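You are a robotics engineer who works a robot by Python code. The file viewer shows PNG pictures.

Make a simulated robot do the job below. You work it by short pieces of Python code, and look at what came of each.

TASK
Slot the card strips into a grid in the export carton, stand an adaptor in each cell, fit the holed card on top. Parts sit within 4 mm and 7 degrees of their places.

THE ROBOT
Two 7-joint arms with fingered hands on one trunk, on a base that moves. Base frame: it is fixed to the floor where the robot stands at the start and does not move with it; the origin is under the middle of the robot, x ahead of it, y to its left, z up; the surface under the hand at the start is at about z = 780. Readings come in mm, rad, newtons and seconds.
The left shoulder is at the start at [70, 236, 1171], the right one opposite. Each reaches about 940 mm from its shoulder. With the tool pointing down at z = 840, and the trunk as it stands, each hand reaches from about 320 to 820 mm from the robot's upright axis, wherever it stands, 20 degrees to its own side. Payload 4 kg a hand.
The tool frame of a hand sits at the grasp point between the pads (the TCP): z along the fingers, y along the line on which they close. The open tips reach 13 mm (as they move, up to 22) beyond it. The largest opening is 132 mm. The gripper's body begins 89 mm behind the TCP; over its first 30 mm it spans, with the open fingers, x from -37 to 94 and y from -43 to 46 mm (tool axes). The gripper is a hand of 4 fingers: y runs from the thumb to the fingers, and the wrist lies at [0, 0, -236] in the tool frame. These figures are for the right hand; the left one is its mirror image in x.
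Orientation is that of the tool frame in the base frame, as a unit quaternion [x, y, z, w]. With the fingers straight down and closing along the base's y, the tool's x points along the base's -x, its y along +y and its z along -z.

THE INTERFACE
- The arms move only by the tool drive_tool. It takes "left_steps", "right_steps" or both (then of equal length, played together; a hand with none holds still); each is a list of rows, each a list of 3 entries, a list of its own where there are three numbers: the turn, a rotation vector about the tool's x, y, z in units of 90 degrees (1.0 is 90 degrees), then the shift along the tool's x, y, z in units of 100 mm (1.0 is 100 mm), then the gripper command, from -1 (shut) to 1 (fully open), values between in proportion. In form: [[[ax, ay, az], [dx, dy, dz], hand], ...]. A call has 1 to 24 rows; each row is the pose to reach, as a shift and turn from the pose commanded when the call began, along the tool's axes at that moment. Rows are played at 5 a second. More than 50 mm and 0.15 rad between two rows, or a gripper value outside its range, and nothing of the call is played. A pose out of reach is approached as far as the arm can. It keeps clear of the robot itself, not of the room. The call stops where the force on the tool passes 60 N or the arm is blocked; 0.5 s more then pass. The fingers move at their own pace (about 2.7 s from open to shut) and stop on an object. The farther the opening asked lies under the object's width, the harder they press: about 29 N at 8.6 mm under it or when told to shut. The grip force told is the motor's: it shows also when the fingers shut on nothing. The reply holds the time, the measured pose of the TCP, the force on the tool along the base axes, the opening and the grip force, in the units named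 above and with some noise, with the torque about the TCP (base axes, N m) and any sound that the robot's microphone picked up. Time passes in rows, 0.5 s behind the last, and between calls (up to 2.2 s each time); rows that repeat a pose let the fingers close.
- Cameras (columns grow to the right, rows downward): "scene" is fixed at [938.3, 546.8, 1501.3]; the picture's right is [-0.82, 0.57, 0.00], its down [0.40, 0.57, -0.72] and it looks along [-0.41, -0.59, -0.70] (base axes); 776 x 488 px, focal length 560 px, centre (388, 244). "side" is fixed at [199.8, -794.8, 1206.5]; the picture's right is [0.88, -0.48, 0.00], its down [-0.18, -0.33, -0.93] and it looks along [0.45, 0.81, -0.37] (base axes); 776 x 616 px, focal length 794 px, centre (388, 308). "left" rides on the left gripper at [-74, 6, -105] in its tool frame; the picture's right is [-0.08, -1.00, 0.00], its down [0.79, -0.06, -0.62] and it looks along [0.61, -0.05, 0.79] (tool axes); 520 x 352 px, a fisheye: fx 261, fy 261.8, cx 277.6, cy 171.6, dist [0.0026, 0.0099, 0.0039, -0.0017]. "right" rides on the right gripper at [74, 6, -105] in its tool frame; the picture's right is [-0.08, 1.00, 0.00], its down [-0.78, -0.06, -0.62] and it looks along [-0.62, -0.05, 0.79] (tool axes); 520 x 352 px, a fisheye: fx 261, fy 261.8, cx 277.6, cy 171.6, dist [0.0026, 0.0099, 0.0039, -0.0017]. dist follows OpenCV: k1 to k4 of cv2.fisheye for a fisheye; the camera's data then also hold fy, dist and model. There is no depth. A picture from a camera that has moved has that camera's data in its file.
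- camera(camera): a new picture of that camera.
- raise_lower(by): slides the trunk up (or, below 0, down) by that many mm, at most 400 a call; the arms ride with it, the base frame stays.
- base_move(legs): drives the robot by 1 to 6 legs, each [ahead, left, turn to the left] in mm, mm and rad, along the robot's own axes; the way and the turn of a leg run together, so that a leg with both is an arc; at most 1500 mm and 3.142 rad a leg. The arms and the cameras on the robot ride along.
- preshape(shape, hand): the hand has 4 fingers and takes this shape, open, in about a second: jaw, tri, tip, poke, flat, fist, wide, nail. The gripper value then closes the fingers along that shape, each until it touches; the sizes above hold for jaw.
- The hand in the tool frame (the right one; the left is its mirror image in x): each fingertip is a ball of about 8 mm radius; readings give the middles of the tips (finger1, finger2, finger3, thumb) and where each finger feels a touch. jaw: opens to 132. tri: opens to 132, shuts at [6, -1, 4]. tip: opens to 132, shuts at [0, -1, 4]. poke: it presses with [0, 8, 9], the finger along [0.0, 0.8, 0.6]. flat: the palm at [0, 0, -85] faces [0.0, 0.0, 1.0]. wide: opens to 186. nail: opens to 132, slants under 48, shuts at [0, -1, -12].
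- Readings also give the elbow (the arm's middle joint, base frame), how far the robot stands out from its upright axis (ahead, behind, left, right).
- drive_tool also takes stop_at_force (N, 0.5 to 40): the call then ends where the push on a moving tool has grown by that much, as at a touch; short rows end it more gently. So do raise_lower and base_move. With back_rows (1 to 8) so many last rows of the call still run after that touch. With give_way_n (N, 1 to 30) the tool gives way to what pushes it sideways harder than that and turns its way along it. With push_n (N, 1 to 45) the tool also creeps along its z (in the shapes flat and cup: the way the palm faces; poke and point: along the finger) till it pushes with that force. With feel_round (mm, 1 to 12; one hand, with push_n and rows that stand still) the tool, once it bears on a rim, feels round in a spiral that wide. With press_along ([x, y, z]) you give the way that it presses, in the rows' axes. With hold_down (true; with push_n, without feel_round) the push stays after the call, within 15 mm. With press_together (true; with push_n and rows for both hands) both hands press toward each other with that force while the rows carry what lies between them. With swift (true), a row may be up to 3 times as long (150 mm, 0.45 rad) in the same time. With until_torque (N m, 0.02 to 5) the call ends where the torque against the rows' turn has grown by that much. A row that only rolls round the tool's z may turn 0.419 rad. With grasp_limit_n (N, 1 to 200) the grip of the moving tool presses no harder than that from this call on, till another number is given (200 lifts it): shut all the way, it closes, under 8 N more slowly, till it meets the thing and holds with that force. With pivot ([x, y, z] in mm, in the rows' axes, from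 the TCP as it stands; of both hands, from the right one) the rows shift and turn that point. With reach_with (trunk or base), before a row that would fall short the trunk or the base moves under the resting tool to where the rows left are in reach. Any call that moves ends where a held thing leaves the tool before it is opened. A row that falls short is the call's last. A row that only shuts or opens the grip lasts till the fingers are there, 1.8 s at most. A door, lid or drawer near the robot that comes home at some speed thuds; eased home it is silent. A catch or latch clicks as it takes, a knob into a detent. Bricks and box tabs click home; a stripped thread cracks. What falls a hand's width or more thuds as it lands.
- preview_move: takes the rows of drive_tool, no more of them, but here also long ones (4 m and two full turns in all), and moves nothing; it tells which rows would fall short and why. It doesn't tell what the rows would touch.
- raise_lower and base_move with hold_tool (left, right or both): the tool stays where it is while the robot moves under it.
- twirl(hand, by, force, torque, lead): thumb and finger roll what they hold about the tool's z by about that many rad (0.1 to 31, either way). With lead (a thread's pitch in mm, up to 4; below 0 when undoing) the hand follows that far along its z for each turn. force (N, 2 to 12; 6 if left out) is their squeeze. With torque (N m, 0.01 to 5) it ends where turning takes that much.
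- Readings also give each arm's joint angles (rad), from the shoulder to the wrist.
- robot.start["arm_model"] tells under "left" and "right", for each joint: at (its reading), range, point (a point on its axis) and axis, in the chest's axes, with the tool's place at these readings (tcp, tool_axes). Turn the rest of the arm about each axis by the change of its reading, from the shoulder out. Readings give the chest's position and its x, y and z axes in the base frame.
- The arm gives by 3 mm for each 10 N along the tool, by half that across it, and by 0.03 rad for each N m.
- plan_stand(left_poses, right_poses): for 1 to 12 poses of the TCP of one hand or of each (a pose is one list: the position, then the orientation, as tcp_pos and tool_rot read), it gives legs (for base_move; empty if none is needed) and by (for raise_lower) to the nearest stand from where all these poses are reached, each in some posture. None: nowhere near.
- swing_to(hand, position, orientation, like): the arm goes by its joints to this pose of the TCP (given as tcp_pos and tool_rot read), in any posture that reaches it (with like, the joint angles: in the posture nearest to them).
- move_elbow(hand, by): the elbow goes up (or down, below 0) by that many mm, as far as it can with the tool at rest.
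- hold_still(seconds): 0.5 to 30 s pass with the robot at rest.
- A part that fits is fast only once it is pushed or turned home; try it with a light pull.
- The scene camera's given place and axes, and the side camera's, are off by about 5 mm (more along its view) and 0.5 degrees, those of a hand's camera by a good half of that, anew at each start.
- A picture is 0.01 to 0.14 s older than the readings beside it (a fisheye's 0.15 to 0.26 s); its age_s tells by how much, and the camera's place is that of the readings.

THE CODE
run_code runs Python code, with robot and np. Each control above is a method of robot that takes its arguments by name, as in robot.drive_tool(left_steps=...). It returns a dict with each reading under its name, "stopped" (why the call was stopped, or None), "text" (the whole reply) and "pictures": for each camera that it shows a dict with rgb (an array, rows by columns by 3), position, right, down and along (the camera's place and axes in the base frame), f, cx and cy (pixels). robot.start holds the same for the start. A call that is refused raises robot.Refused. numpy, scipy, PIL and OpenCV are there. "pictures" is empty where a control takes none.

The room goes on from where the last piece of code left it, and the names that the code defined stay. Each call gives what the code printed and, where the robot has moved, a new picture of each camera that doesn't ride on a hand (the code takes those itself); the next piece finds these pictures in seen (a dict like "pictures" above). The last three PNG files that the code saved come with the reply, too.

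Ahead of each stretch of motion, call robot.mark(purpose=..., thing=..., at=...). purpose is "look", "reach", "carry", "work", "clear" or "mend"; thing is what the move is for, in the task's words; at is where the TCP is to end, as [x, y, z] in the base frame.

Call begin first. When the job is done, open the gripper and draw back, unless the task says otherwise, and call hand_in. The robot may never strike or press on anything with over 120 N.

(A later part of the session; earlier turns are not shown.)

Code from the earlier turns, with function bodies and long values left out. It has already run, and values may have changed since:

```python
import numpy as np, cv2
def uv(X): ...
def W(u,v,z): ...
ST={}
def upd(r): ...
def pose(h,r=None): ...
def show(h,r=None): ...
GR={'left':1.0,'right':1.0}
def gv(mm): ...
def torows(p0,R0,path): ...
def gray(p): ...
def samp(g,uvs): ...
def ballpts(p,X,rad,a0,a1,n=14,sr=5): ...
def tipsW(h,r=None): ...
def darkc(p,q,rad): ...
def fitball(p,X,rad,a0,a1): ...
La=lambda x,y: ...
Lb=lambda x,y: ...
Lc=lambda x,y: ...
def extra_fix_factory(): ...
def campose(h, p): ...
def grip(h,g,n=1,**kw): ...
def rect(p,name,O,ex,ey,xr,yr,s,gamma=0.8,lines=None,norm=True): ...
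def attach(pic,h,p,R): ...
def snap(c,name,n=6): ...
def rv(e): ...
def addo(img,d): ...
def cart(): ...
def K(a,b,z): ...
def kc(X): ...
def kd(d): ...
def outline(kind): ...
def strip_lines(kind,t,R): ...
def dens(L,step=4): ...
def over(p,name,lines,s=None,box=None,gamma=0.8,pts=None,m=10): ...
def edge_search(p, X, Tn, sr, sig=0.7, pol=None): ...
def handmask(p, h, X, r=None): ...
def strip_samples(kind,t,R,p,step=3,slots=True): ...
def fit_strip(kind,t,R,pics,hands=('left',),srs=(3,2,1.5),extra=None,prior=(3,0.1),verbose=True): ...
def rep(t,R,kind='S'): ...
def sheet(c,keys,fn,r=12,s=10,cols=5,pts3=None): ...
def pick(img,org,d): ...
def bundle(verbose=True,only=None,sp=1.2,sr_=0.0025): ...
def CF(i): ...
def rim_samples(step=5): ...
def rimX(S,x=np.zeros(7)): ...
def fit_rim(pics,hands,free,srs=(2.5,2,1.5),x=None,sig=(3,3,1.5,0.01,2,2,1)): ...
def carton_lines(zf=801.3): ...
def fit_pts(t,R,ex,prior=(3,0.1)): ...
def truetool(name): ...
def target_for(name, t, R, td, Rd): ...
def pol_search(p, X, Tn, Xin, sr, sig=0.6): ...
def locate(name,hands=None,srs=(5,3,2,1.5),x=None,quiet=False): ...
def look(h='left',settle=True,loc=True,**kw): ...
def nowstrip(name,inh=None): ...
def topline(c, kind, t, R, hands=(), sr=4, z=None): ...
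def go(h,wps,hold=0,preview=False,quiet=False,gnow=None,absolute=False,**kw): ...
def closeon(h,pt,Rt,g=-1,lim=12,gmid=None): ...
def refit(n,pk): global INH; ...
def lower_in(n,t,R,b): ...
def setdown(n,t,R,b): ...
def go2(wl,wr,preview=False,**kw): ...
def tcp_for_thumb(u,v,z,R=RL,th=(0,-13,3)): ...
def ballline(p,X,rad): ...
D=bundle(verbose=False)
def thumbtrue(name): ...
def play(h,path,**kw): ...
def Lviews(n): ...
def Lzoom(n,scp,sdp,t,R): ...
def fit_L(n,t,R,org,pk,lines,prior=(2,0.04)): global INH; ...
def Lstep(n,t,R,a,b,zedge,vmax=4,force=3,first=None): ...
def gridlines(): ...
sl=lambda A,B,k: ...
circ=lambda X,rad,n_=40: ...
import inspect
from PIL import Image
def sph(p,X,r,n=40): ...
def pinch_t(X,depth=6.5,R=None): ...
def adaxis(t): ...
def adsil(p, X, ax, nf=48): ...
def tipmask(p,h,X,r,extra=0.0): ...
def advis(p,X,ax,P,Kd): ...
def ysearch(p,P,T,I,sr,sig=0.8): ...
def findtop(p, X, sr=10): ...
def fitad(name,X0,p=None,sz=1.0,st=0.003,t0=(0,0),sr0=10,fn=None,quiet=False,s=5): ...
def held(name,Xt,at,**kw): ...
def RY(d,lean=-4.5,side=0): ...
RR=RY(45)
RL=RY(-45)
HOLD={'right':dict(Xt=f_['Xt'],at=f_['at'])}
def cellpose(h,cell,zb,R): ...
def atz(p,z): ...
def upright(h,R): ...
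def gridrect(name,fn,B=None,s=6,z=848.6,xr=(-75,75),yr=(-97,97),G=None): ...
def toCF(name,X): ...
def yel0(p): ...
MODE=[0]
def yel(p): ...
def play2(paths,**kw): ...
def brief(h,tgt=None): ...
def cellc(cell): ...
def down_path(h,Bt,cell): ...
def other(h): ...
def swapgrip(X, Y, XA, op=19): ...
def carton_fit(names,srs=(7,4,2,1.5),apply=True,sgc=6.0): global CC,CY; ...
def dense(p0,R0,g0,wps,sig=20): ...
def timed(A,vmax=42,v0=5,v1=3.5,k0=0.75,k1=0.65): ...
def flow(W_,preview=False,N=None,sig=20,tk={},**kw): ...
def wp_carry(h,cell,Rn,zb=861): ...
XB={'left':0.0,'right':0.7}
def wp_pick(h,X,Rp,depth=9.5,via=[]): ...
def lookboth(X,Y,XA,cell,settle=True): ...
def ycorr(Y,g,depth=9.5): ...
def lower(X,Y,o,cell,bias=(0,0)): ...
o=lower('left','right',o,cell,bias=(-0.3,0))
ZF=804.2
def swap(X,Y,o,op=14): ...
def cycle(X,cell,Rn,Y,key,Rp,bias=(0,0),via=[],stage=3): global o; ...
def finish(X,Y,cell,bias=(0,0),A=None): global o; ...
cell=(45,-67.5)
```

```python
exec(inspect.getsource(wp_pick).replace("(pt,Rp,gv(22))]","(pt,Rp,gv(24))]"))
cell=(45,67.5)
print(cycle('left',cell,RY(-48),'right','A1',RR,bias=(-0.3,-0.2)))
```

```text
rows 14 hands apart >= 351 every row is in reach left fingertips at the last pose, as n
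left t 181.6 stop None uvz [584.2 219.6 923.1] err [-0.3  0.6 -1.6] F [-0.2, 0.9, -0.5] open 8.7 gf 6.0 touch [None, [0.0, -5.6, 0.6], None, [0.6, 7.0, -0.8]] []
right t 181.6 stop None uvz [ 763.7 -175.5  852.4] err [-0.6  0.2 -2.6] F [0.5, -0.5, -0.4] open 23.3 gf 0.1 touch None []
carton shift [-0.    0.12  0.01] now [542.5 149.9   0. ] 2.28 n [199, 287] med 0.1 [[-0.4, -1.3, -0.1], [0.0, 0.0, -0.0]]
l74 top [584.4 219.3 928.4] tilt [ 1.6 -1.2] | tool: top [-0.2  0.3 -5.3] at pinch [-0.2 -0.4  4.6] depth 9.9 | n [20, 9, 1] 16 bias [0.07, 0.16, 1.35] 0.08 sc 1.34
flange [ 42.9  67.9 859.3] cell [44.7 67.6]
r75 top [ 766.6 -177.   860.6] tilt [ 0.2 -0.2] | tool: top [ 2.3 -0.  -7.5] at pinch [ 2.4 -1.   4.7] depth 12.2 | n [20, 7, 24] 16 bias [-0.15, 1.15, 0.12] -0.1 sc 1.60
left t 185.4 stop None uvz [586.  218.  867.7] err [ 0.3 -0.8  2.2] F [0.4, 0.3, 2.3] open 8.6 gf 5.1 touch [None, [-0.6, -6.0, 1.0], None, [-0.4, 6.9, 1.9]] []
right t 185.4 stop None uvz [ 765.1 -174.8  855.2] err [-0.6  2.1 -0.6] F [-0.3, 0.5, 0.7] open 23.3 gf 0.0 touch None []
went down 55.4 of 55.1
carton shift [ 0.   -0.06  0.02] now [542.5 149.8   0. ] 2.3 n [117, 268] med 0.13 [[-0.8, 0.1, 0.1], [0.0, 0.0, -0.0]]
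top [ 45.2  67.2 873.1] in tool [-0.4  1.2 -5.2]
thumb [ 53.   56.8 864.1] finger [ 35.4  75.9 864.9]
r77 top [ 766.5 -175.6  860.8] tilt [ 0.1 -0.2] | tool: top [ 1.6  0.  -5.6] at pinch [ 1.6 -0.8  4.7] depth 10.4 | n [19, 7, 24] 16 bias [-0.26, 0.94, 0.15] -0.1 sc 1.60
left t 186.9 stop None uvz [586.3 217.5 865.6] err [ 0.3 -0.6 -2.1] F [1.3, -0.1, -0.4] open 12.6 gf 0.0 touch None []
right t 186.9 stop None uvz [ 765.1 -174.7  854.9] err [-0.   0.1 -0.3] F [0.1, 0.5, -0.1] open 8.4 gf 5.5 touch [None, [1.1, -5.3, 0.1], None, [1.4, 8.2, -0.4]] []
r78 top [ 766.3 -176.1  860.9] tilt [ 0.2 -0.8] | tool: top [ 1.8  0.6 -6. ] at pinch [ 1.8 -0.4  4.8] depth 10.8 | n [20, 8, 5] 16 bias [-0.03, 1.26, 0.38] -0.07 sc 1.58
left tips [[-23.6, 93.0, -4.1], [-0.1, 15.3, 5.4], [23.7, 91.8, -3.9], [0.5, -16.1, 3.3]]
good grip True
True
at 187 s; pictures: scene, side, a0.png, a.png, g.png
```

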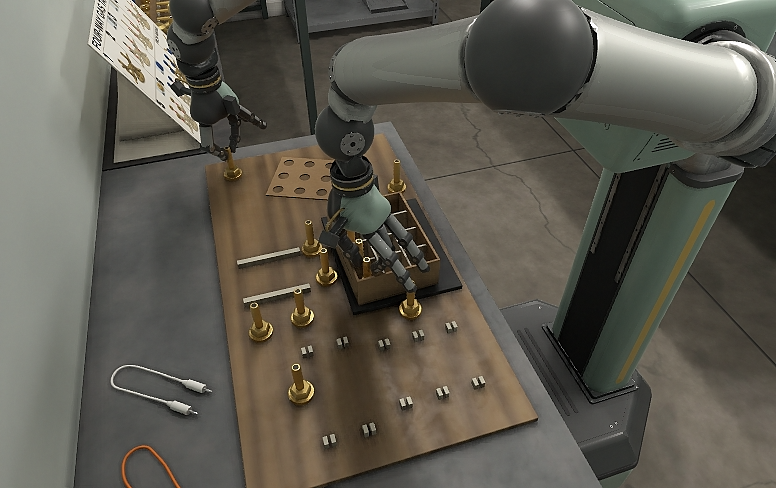

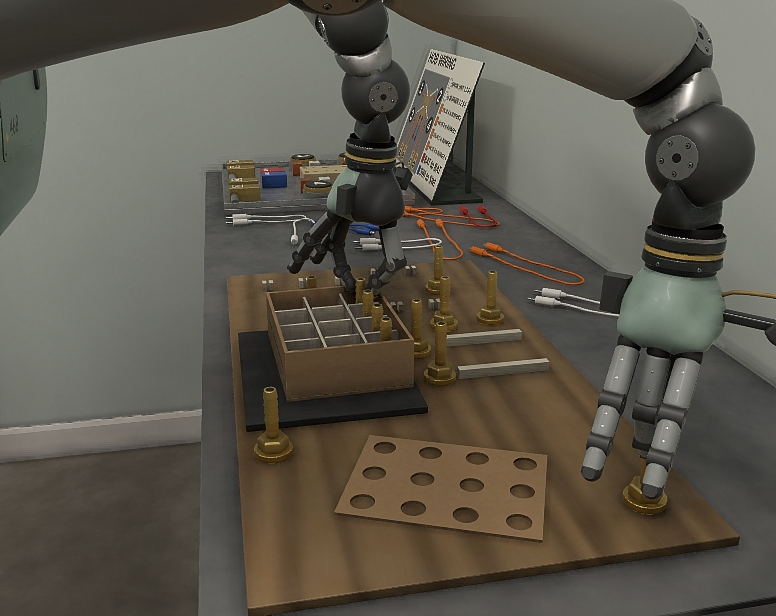

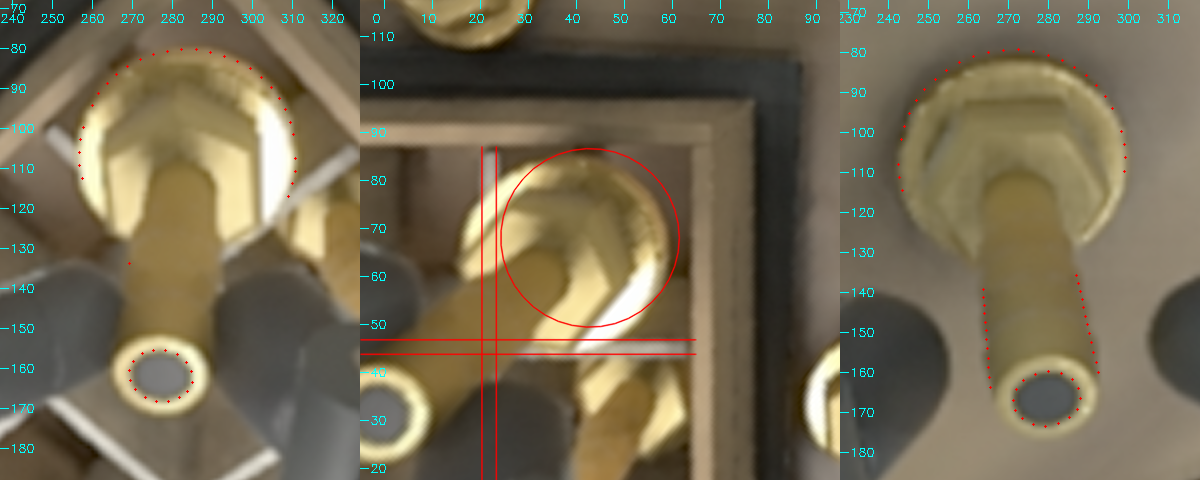

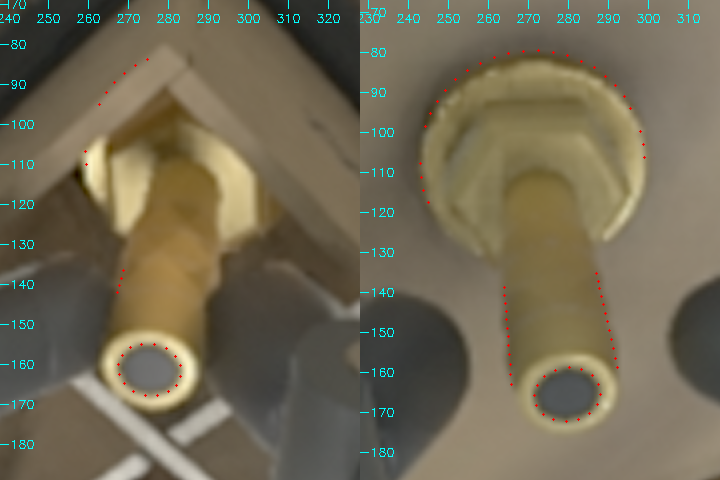

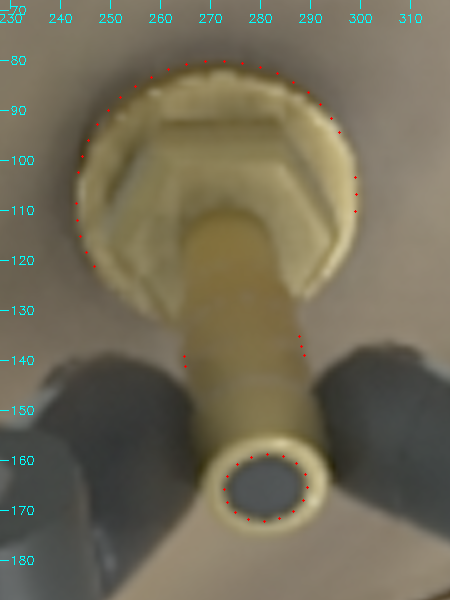

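```python
cell=(0,-22.5)
print(cycle('right',cell,RR,'left','A8',RL))
```

```text
rows 16 hands apart >= 307 every row is in reach left fingertips at the last pose, as n
right t 191.1 stop None uvz [542.3 128.9 925.1] err [0.8 0.3 1.1] F [-0.2, 0.7, -1.6] open 8.3 gf 5.7 touch [None, [0.8, -4.9, -0.2], None, [0.2, 8.0, 0.1]] []
left t 191.1 stop None uvz [727.9 372.5 854.9] err [-0.2  0.7 -0.1] F [-1.1, 0.7, 0.4] open 24.3 gf 0.0 touch None []
carton shift [ 0.04 -0.17 -0.06] now [542.6 149.6   0. ] 2.23 n [212, 271] med 0.1 [[0.5, 1.2, 0.4], [-0.0, -0.0, -0.0]]
r79 top [543.5 127.3 931. ] tilt [0. 0.] | tool: top [ 2.   0.5 -6. ] at pinch [ 1.9 -0.4  4.8] depth 10.8 | n [20, 7, 2] 16 bias [-0.01, -0.0, -0.65] 0.01 sc 1.71
flange [  0.2 -21.1 862.5] cell [ -0.7 -22.5]
l80 top [728.8 371.1 860.2] tilt [-0.  0.] | tool: top [ 0.4 -1.2 -5.3] at pinch [ 0.4 -1.9  4. ] depth 9.3 | n [20, 0, 24] 16 bias [-0.06, None, 0.11] 0.2 sc 1.22
right t 195.2 stop stopped in row 15 (right hand): the force on the tool changed by as much as was asked; the commanded pose now lies on the row's line, as far along as the tool got uvz [540.1 127.8 867.4] err [-1.1  0.6  3.2] F [1.0, 0.2, -0.5] open 8.4 gf 6.1 touch [None, [0.3, -5.2, -0.2], None, [1.5, 7.8, -0.5]] []
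went down 57.6 of 58.3
carton shift [ 0.05 -0.05  0.03] now [542.6 149.6   0. ] 2.26 n [201, 203] med 0.2 [[0.0, -0.5, 0.0], [-0.0, 0.0, 0.0]]
top [ -1.9 -23.5 873.4] in tool [ 1.8  0.5 -6. ]
thumb [  7.1 -12.2 862. ] finger [-11.8 -30.5 862.9]
l82 top [728.7 371.1 860.4] tilt [-0.1  0. ] | tool: top [ 0.4 -1.1 -5.7] at pinch [ 0.4 -1.9  3.9] depth 9.7 | n [21, 0, 24] 16 bias [0.05, None, 0.1] 0.19 sc 1.22
right t 197.4 stop None uvz [540.9 124.9 866.4] err [ 0.7 -2.9 -1. ] F [-0.2, -0.5, -0.2] open 13.2 gf 0.0 touch None []
left t 197.4 stop None uvz [728.  372.4 854.9] err [ 0.1 -0.1  0.1] F [-1.0, 0.7, 0.2] open 9.0 gf 6.3 touch [None, [0.2, -5.4, -1.0], None, [0.3, 8.0, 0.4]] []
l83 top [728.5 371.4 860.4] tilt [-0.7  0.6] | tool: top [ 0.4 -0.6 -5.6] at pinch [ 0.4 -1.5  4.2] depth 9.8 | n [20, 5, 3] 16 bias [0.09, 1.19, 0.66] 0.1 sc 1.25
right tips [[22.2, 101.7, -11.7], [0.0, 15.0, 5.2], [-23.4, 101.9, -11.2], [0.1, -17.6, 4.7]]
good grip True
True
at 197 s; pictures: scene, side, a0.png, a.png, g.png
```

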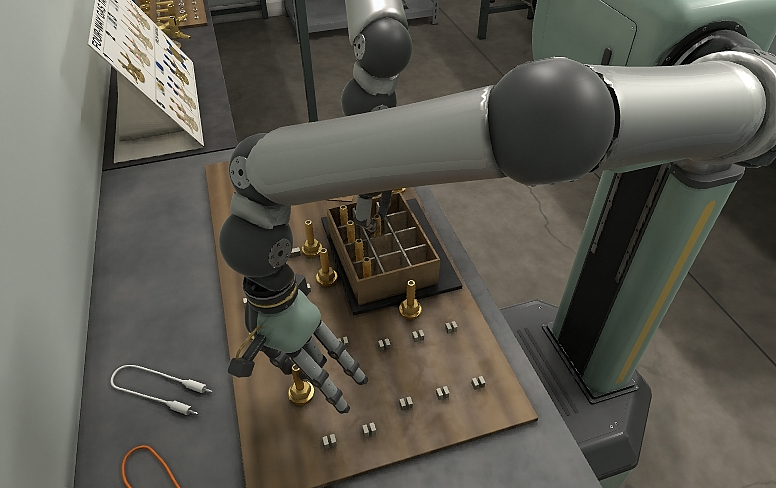

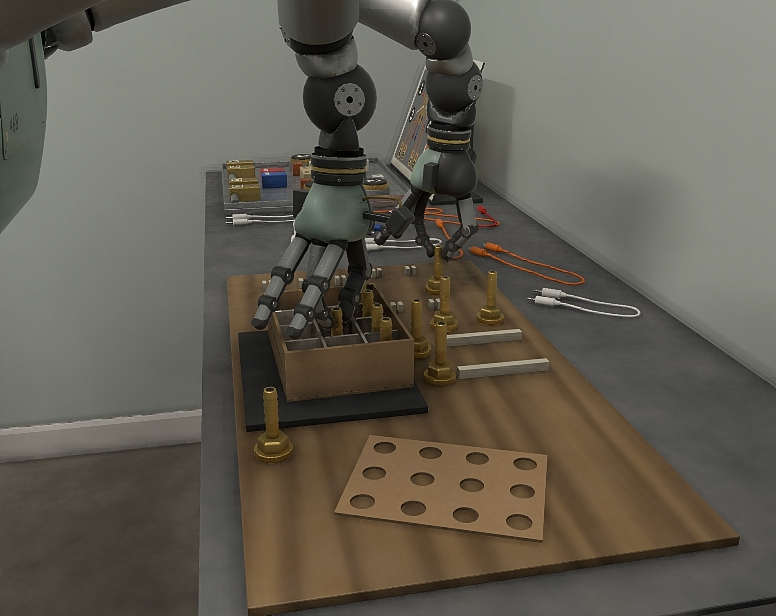

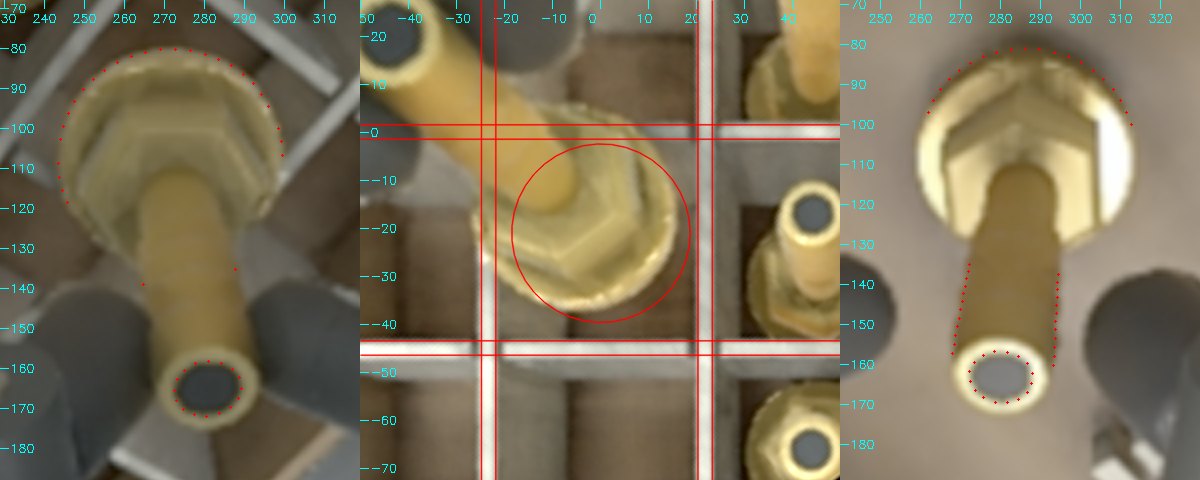

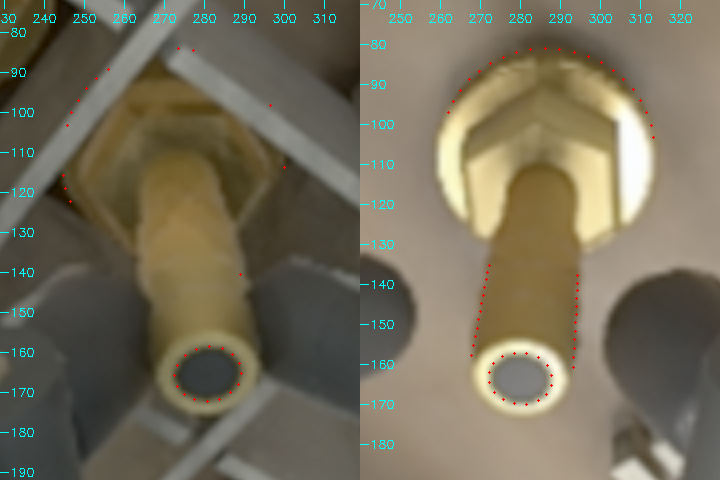

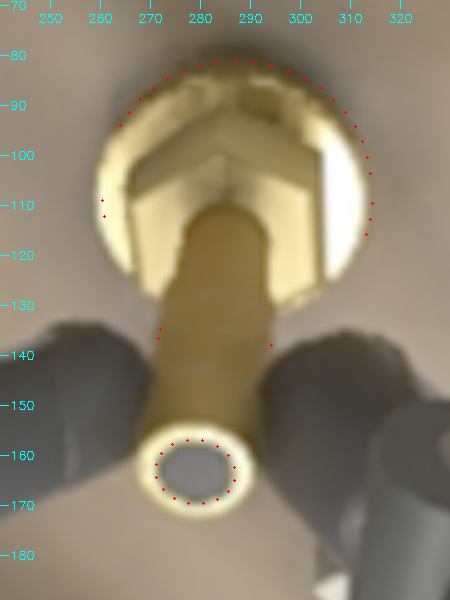

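```python
cell=(0,22.5)
print(cycle('left',cell,RL,'right','A12',RR))
```

```text
rows 14 hands apart >= 221 every row is in reach left fingertips at the last pose, as n
left t 201.2 stop None uvz [540.1 175.  923. ] err [-0.3  1.8 -1.5] F [-0.3, -0.4, -1.1] open 8.9 gf 5.7 touch [None, [-0.1, -5.8, -0.7], None, [0.5, 7.3, 1.3]] []
right t 201.2 stop None uvz [455.1 -29.6 855.7] err [0.5 0.6 0.8] F [0.4, 0.0, -0.4] open 23.0 gf 0.0 touch None []
carton shift [-0.08  0.42  0.  ] now [542.5 150.    0. ] 2.27 n [214, 196] med 0.1 [[-0.6, -0.8, 0.4], [0.0, -0.0, -0.0]]
l84 top [540.9 174.  928.5] tilt [ 1.  -0.6] | tool: top [ 0.2 -0.8 -5.6] at pinch [ 0.2 -1.5  4.3] depth 9.8 | n [20, 9, 3] 16 bias [-0.08, 0.13, 0.88] 0.14 sc 1.41
flange [ -2.1  23.7 859.9] cell [-0.7 22.6]
r85 top [456.5 -31.  860.7] tilt [ 0.  -0.1] | tool: top [ 2.1  0.3 -5.1] at pinch [ 2.1 -0.5  4.4] depth 9.5 | n [20, 2, 24] 16 bias [0.07, 1.2, 0.25] 0.02 sc 1.67
left t 205.1 stop None uvz [541.4 172.7 867. ] err [-0.2 -1.3  2.2] F [0.0, -0.2, 2.0] open 9.1 gf 6.0 touch [None, [0.1, -6.0, -0.3], None, [1.1, 7.4, 1.4]] []
right t 205.1 stop None uvz [455.5 -29.6 855.2] err [-0.1  1.4 -0.4] F [0.1, 1.2, 0.0] open 23.0 gf 0.0 touch None []
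went down 56.0 of 55.7
carton shift [-0.04 -0.    0.02] now [542.5 150.    0. ] 2.29 n [173, 188] med 0.11 [[0.7, -0.0, 0.2], [-0.0, -0.0, -0.0]]
top [  0.7  21.9 872.6] in tool [ 0.6 -0.1 -5.5]
thumb [ 11.   12.5 862.9] finger [ -7.5  32.  862.7]
r87 top [455.7 -29.5 860.4] tilt [ 0.1 -0.1] | tool: top [ 0.1  0.2 -5.2] at pinch [ 0.1 -0.6  4.4] depth 9.6 | n [20, 2, 24] 16 bias [-0.06, 1.45, 0.15] -0.02 sc 1.66
left t 206.6 stop None uvz [541.3 172.6 866.6] err [-0.2 -0.1 -0.4] F [-0.1, 0.3, 0.2] open 13.7 gf 0.1 touch None []
right t 206.6 stop None uvz [455.5 -29.6 854.8] err [ 0.   0.  -0.4] F [1.0, -0.4, 0.6] open 8.7 gf 6.0 touch [None, [-0.8, -7.4, 0.7], None, [0.1, 5.9, 0.0]] []
r88 top [455.4 -29.8 860.4] tilt [-0.2 -0.7] | tool: top [ 0.   0.7 -5.6] at pinch [-0.  -0.2  3.9] depth 9.5 | n [19, 6, 3] 16 bias [0.03, 0.78, 0.54] -0.05 sc 1.65
left tips [[-23.1, 92.2, -3.5], [-0.1, 14.4, 6.6], [23.2, 94.6, -4.5], [-0.3, -16.6, 3.0]]
good grip True
True
at 207 s; pictures: scene, side, a0.png, a.png, g.png
```

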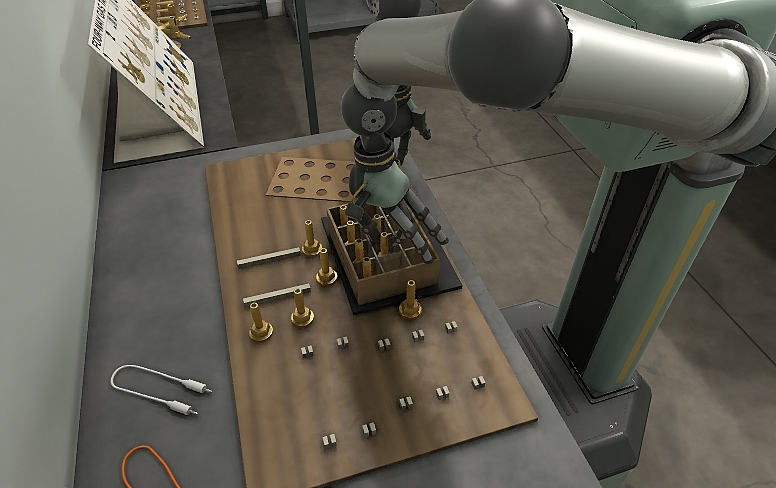

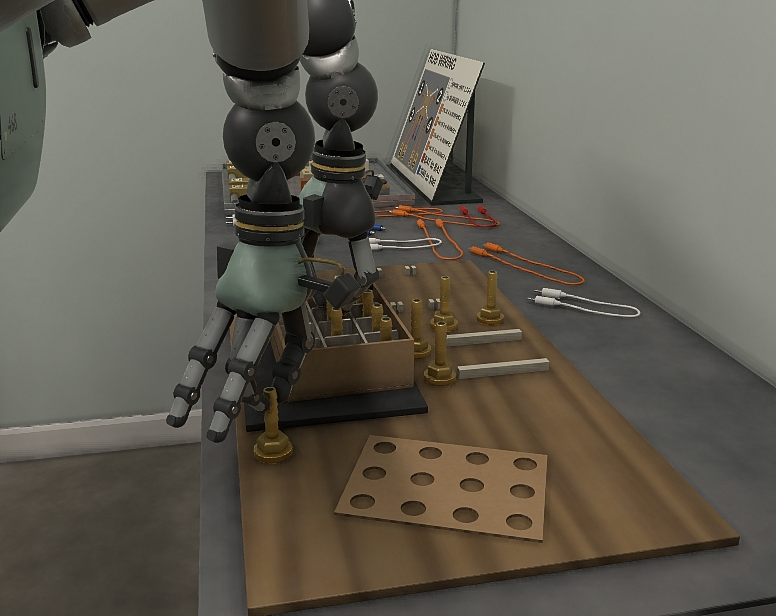

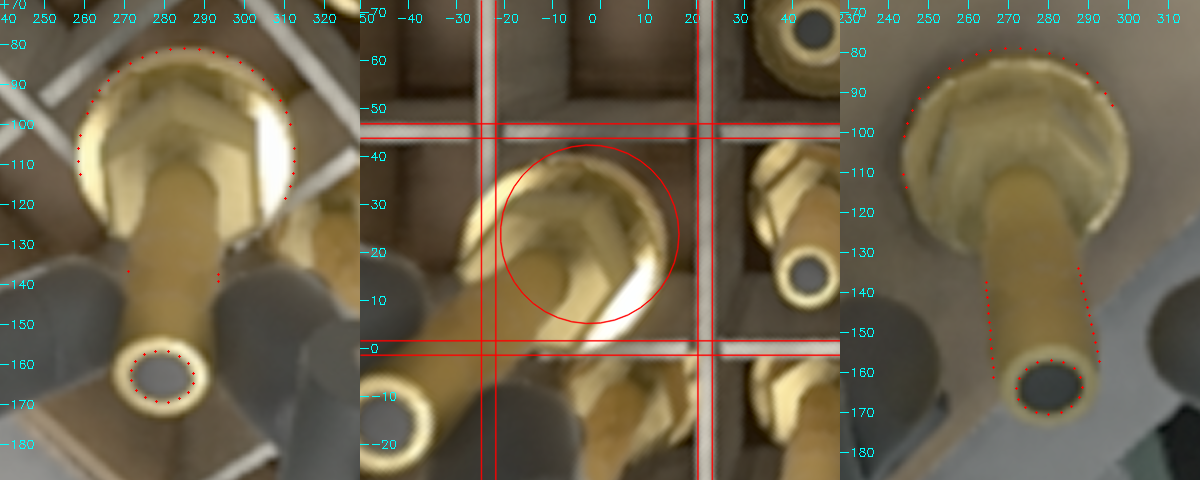

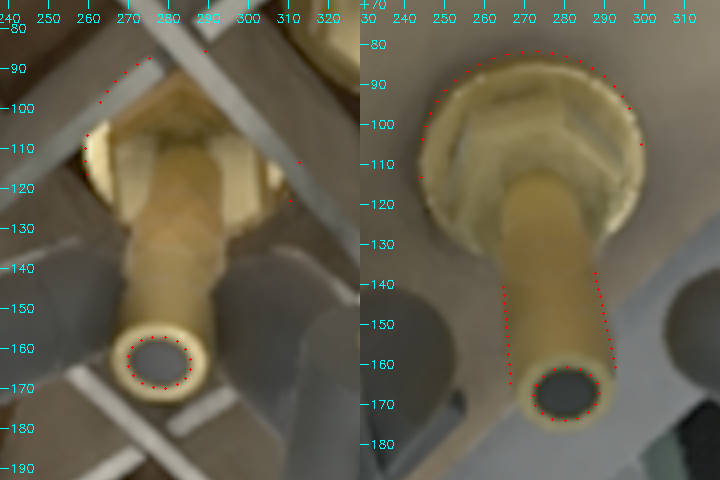

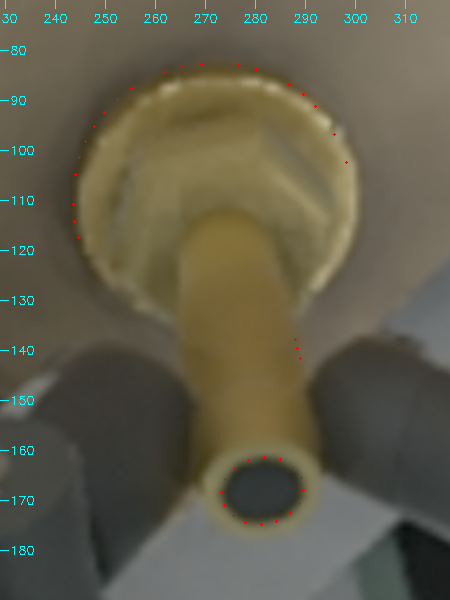

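```python
cell=(0,-67.5)
print(cycle('right',cell,RY(40),'left','A7',RL,bias=(0,0.2)))
```

```text
rows 12 hands apart >= 220 every row is in reach left fingertips at the last pose, as n
right t 210.2 stop None uvz [545.7  82.3 925. ] err [ 1.1 -0.4  0.6] F [0.4, -0.3, -1.4] open 8.7 gf 6.2 touch [None, [-0.8, -6.5, 1.1], None, [-1.0, 6.5, -0.3]] []
left t 210.2 stop None uvz [768.6 247.4 855.3] err [0.9 0.6 0.3] F [-0.4, -1.0, -0.8] open 26.0 gf 0.1 touch None []
carton shift [ 0.08 -0.52 -0.08] now [542.6 149.5   0. ] 2.21 n [226, 244] med 0.11 [[-0.8, 0.2, 1.2], [0.0, 0.0, -0.0]]
r89 top [545.8  82.2 930.6] tilt [0.9 0.7] | tool: top [ 0.2  0.5 -5.6] at pinch [ 0.1 -0.2  3.9] depth 9.5 | n [20, 8, 2] 16 bias [0.1, -0.0, -0.15] 0.08 sc 1.72
flange [ -1.4 -68.1 862.8] cell [ -0.7 -67.5]
l90 top [768.1 247.2 860.2] tilt [-0.   0.1] | tool: top [ 0.6  0.7 -4.9] at pinch [ 0.5 -0.1  3.9] depth 8.8 | n [20, 2, 24] 16 bias [-0.06, 1.39, 0.05] 0.21 sc 1.15
right t 214.3 stop stopped in row 15 (right hand): the force on the tool changed by as much as was asked; the commanded pose now lies on the row's line, as far along as the tool got uvz [545.9  82.5 868.4] err [-0.5 -0.7  4.5] F [0.8, -0.1, -1.1] open 8.8 gf 6.2 touch [None, [-0.2, -5.6, 1.4], None, [-0.1, 6.7, 0.4]] []
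went down 56.6 of 58.6
carton shift [-0.02 -0.02 -0.  ] now [542.5 149.5   0. ] 2.21 n [198, 188] med 0.19 [[-0.2, 0.5, -0.8], [0.0, -0.0, -0.0]]
top [ -0.1 -66.8 873.3] in tool [-0.2  0.9 -5.6]
thumb [ 10.1 -58.  862.7] finger [ -9.1 -75.2 864.6]
l92 top [768.  247.  860.1] tilt [-0.  0.] | tool: top [ 0.6  0.7 -5. ] at pinch [ 0.6 -0.1  3.9] depth 8.9 | n [20, 2, 24] 16 bias [-0.01, 1.38, 0.07] 0.2 sc 1.13
right t 215.6 stop None uvz [546.   82.5 868.5] err [0.1 0.  0.1] F [0.2, 0.4, -0.2] open 12.4 gf 0.0 touch None []
left t 215.6 stop None uvz [768.7 247.5 855.3] err [0.  0.2 0.2] F [0.6, 0.2, -0.5] open 12.4 gf 5.8 touch [None, [1.4, -6.0, 0.4], None, [0.7, 6.4, 0.5]] []
l93 top [768.1 247.3 860.1] tilt [-0.2  0.3] | tool: top [ 0.5  0.7 -4.8] at pinch [ 0.5 -0.   3.5] depth 8.3 | n [20, 3, 4] 16 bias [-0.02, 1.29, 0.17] 0.19 sc 1.13
right tips [[24.0, 87.6, -1.4], [0.6, 14.6, 5.8], [-22.5, 88.5, -2.0], [-0.4, -16.2, 4.3]]
good grip False
False
at 216 s; pictures: scene, side, a0.png, a.png, g.png
```

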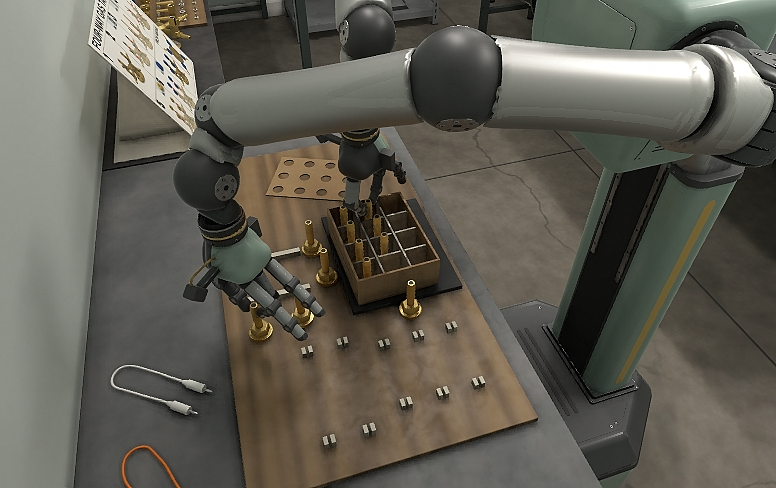

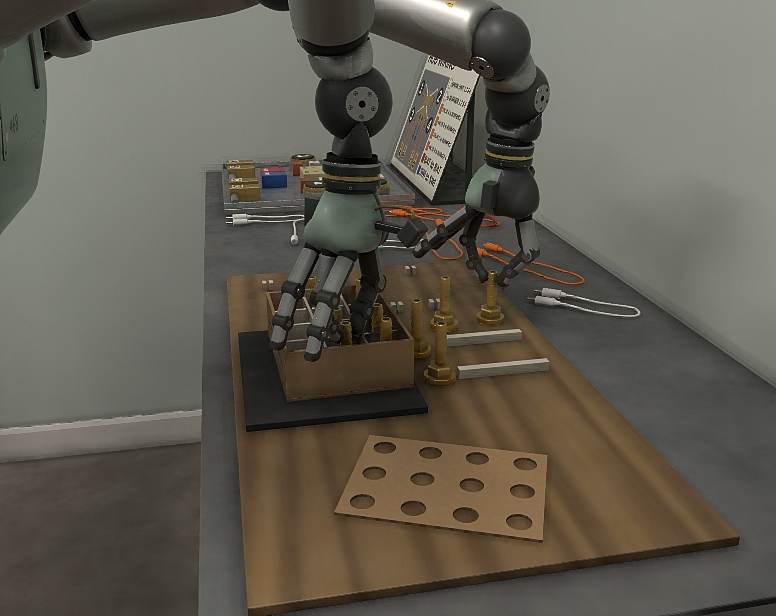

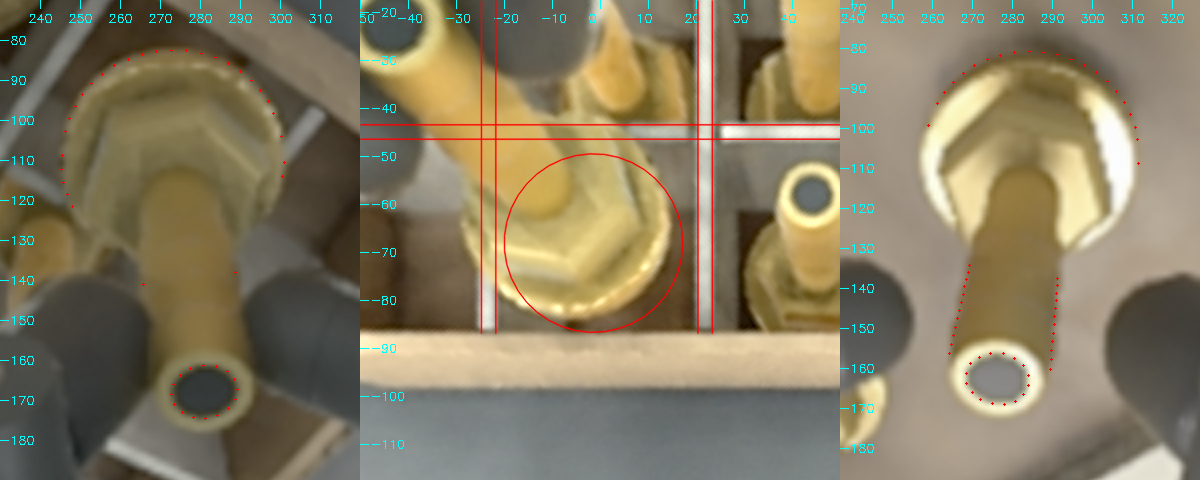

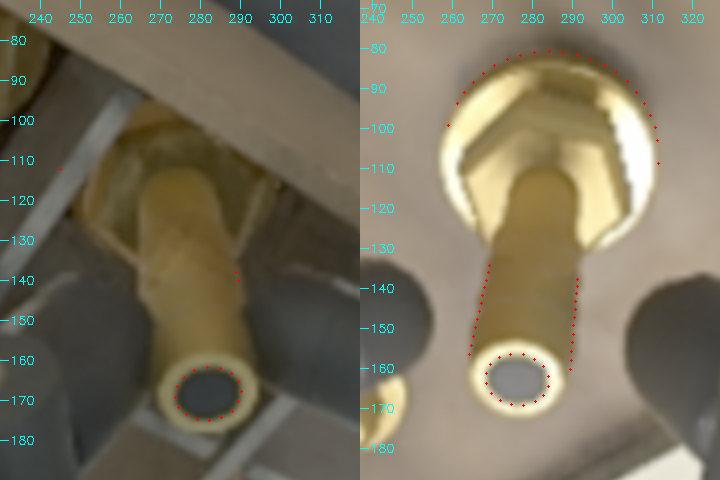

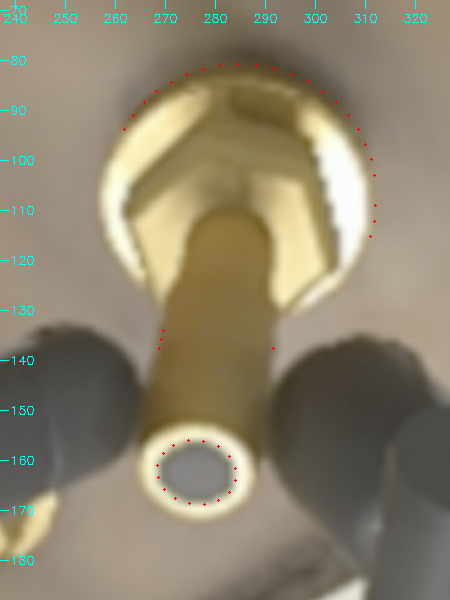

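```python
print(ST['r']['left_fingertips'])
n=look('left',loc=False); brief('left'); print(ST['r']['left_fingertips'])
MODE[0]=0; g=fitad(n,o['gy']['X'],fn='g.png',st=0.1,sz=0.2); HOLD['left']=dict(Xt=g['Xt'],at=g['at'])
```

```text
[[-23.2, 100.0, -10.1], [-0.5, 12.3, 4.0], [23.0, 100.0, -9.9], [0.0, -14.1, 3.0]]
left t 216.1 stop None uvz [768.6 247.5 855.3]  F [0.4, 0.6, 0.7] open 12.2 gf 5.6 touch [None, [1.9, -5.5, -0.1], None, [1.5, 6.4, 1.3]] []
[[-22.8, 89.4, -2.6], [-0.2, 11.3, 3.9], [23.1, 90.1, -2.8], [0.0, -14.1, 3.0]]
l94 top [768.7 245.9 860.1] tilt [ 0.2 -0.7] | tool: top [ 1.  -0.7 -4.9] at pinch [ 1.  -1.3  3.4] depth 8.4 | n [20, 4, 3] 16 bias [-0.06, 1.09, 0.55] 0.15 sc 1.07
at 216 s; pictures: scene, side, g.png
```

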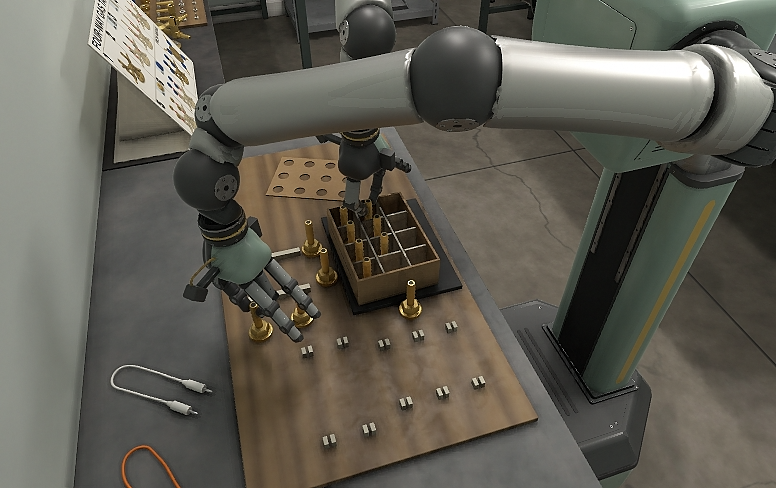

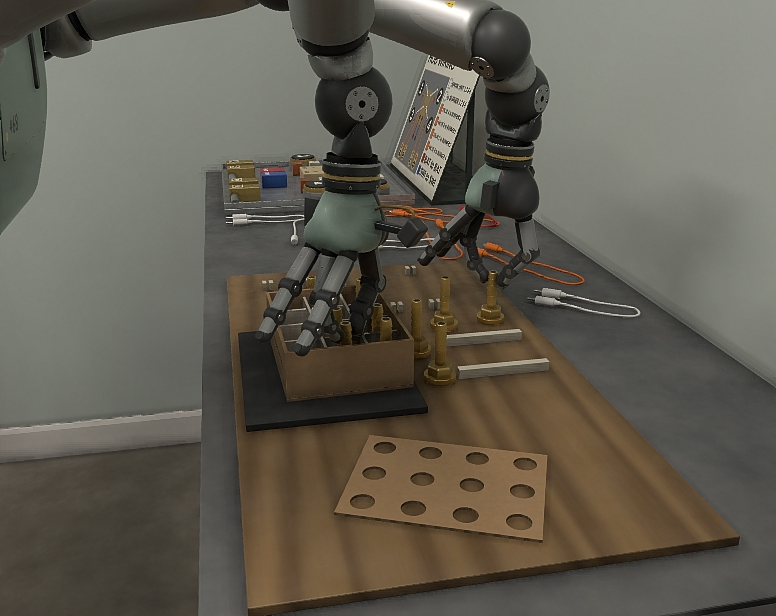

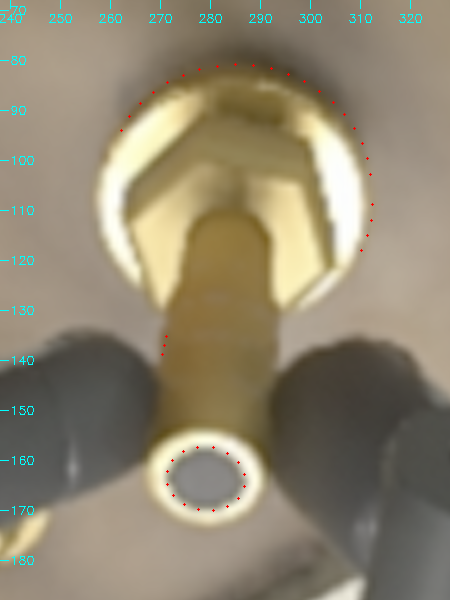

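```python
s_=inspect.getsource(swap).replace("g=swapgrip(X,Y,o['gy']['X'] if Y else None,op)","op=max(op,ST['r'][X+'_opening']+4.5) if X else op; g=swapgrip(X,Y,o['gy']['X'] if Y else None,op)").replace("7.5<r[Y+'_opening']<11.5","24<F[1][1]-F[3][1]<27.5 and r[Y+'_gripper_force']>4.5"); exec(s_)
XB['left']=-0.25
cell=(0,67.5)
W_={'left':wp_carry('left',cell,RY(-40)),'right':wp_pick('right',D['A4'],RY(75))}
flow(W_,preview=True)
for h in W_: print(h,[uv(x[0]).round(0).astype(int).tolist() for x in ST['P'][h]])
print(ST['r']['left_elbow'],ST['r']['right_elbow'],uv(np.array(ST['r']['left_elbow'])),uv(np.array(ST['r']['right_elbow'])))
```

```text
rows 13 hands apart >= 141 every row is in reach left fingertips at the last pose, as n
left [[769, 247, 862], [769, 247, 876], [769, 247, 904], [765, 247, 943], [731, 243, 957], [691, 238, 957], [652, 233, 957], [613, 228, 957], [574, 223, 957], [547, 219, 950], [539, 218, 938], [539, 218, 930], [539, 218, 925]]
right [[546, 82, 874], [546, 82, 884], [548, 83, 903], [564, 84, 918], [583, 85, 918], [603, 87, 918], [622, 88, 918], [641, 89, 917], [653, 90, 894], [653, 90, 876], [653, 90, 865], [653, 90, 859], [653, 90, 855]]
[590.4, 177.3, 1235.3] [421.2, -287.2, 1303.6] [ 510.97  344.85 1235.3 ] [ 487.55 -148.95 1303.6 ]
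at 216 s; pictures: scene, side
```

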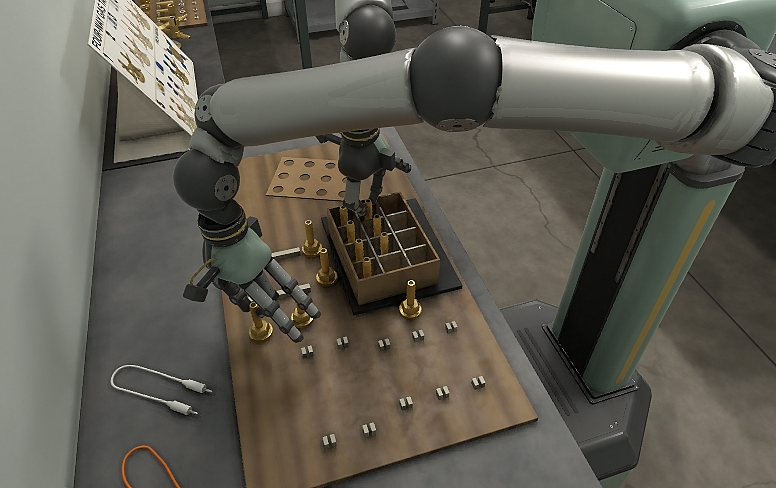

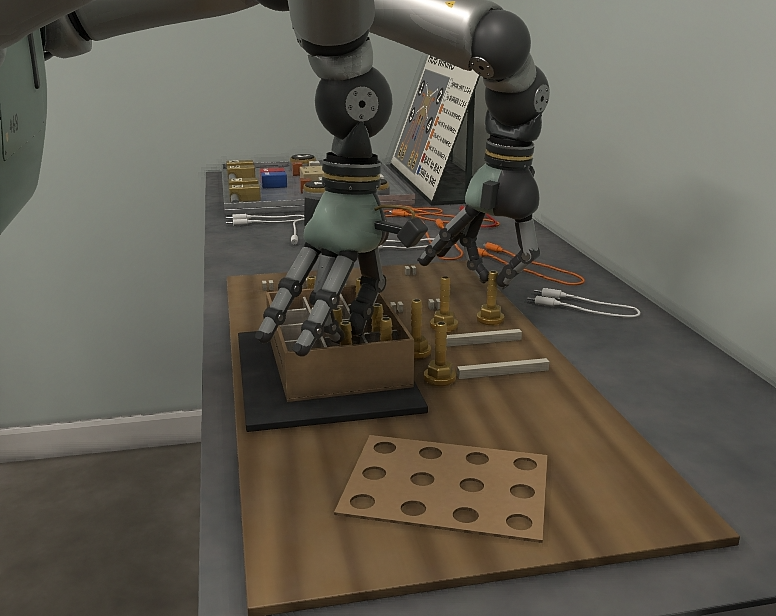

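```python
def wp_carry(h,cell,Rn,zb=861,via=[]):
    p,R=pose(h); Rc=upright(h,Rn); ph=cellpose(h,cellc(cell),zb,Rc); zt=ph[2]+32
    return [(atz(p,zt),R,-1)]+[(atz(v,zt),sl(R,Rc,0.5),-1) for v in via]+[(atz(ph,zt),Rc,-1),(ph,Rc,-1)]
exec(inspect.getsource(cycle).replace("via=[],stage=3","via=[],stage=3,cvia=[]").replace("wp_carry(X,cell,Rn)","wp_carry(X,cell,Rn,via=cvia)"))
print(cycle('left',cell,RY(-40),'right','A4',RY(75),bias=(0,-0.2),via=[(W(610,62,918),RY(58),gv(28))],cvia=[W(620,275,950)]))
```

```text
rows 13 hands apart >= 171 every row is in reach left fingertips at the last pose, as n
left t 220.0 stop None uvz [540.6 216.4 925.5] err [ 1.5 -2.   0.4] F [0.1, 0.1, -0.6] open 10.2 gf 5.8 touch [None, [0.3, -6.3, -0.3], None, [-0.2, 8.0, 0.7]] []
right t 220.0 stop None uvz [653.8  90.9 853.1] err [ 0.5  0.8 -1.9] F [0.0, -0.6, -0.1] open 23.8 gf 0.0 touch None []
carton shift [0.02 0.34 0.06] now [542.6 149.8   0. ] 2.27 n [231, 276] med 0.1 [[-1.7, 0.1, -0.1], [0.0, -0.0, 0.0]]
l95 top [540.  215.8 930.3] tilt [-0.9  1.6] | tool: top [ 0.4  0.1 -4.9] at pinch [ 0.5 -0.7  3.6] depth 8.5 | n [20, 9, 3] 16 bias [-0.04, 0.23, -0.31] 0.11 sc 1.46
flange [ -0.5  63.7 861.3] cell [-0.7 67.6]
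r96 top [655.6  90.8 859.7] tilt [ 0.  -0.4] | tool: top [ 1.6  0.3 -6.5] at pinch [ 1.6 -0.5  3.9] depth 10.4 | n [20, 4, 16] 16 bias [0.18, 1.08, -0.53] 0.08 sc 1.62
left t 224.2 stop stopped in row 15 (left hand): the force on the tool changed by as much as was asked; the commanded pose now lies on the row's line, as far along as the tool got uvz [538.5 221.7 868. ] err [-1.2  1.9  2.1] F [0.5, -0.5, 0.9] open 10.7 gf 6.0 touch [None, [0.6, -6.3, -0.3], None, [0.4, 7.7, 1.1]] []
right t 224.2 stop stopped in row 15 (left hand): the force on the tool changed by as much as was asked; the commanded pose now lies on the row's line, as far along as the tool got uvz [653.7  89.4 853.4] err [-1.1 -0.9  0.2] F [0.3, 0.5, -0.1] open 23.8 gf 0.2 touch None []
went down 57.5 of 57.1
carton shift [-0.04  0.16  0.01] now [542.5 150.    0. ] 2.29 n [169, 260] med 0.11 [[-0.3, -1.5, 0.4], [0.0, 0.0, 0.0]]
top [ -1.4  69.6 873.1] in tool [ 0.9  0.  -4.8]
thumb [  9.4  60.5 864.5] finger [-11.2  78.3 864.6]
r98 top [654.   90.7 860.1] tilt [-0.1 -0.1] | tool: top [ 0.  -0.9 -6.8] at pinch [ 0.1 -1.7  3.9] depth 10.7 | n [19, 2, 13] 16 bias [0.04, 1.32, -0.33] 0.1 sc 1.66
left t 225.7 stop None uvz [538.5 221.8 867.8] err [-0.   0.1 -0.2] F [-1.3, -1.0, 0.5] open 14.0 gf 0.0 touch [None, None, None, [1.8, 9.6, 1.3]] []
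right t 225.7 stop None uvz [653.7  89.4 853.2] err [ 0.   0.  -0.2] F [-0.4, 0.2, 0.3] open 9.1 gf 6.0 touch [None, [0.2, -6.5, -1.2], None, [1.0, 8.8, 1.3]] []
r99 top [654.2  90.7 860.1] tilt [-0.2 -0.7] | tool: top [ 0.2 -0.8 -7. ] at pinch [ 0.3 -1.8  4.2] depth 11.2 | n [19, 6, 2] 16 bias [0.05, 0.3, -0.15] 0.1 sc 1.66
left tips [[-23.3, 78.0, 3.9], [0.7, 14.5, 4.3], [23.3, 89.1, -0.8], [-0.8, -17.2, 3.0]]
good grip True
True
at 226 s; pictures: scene, side, a0.png, a.png, g.png
```

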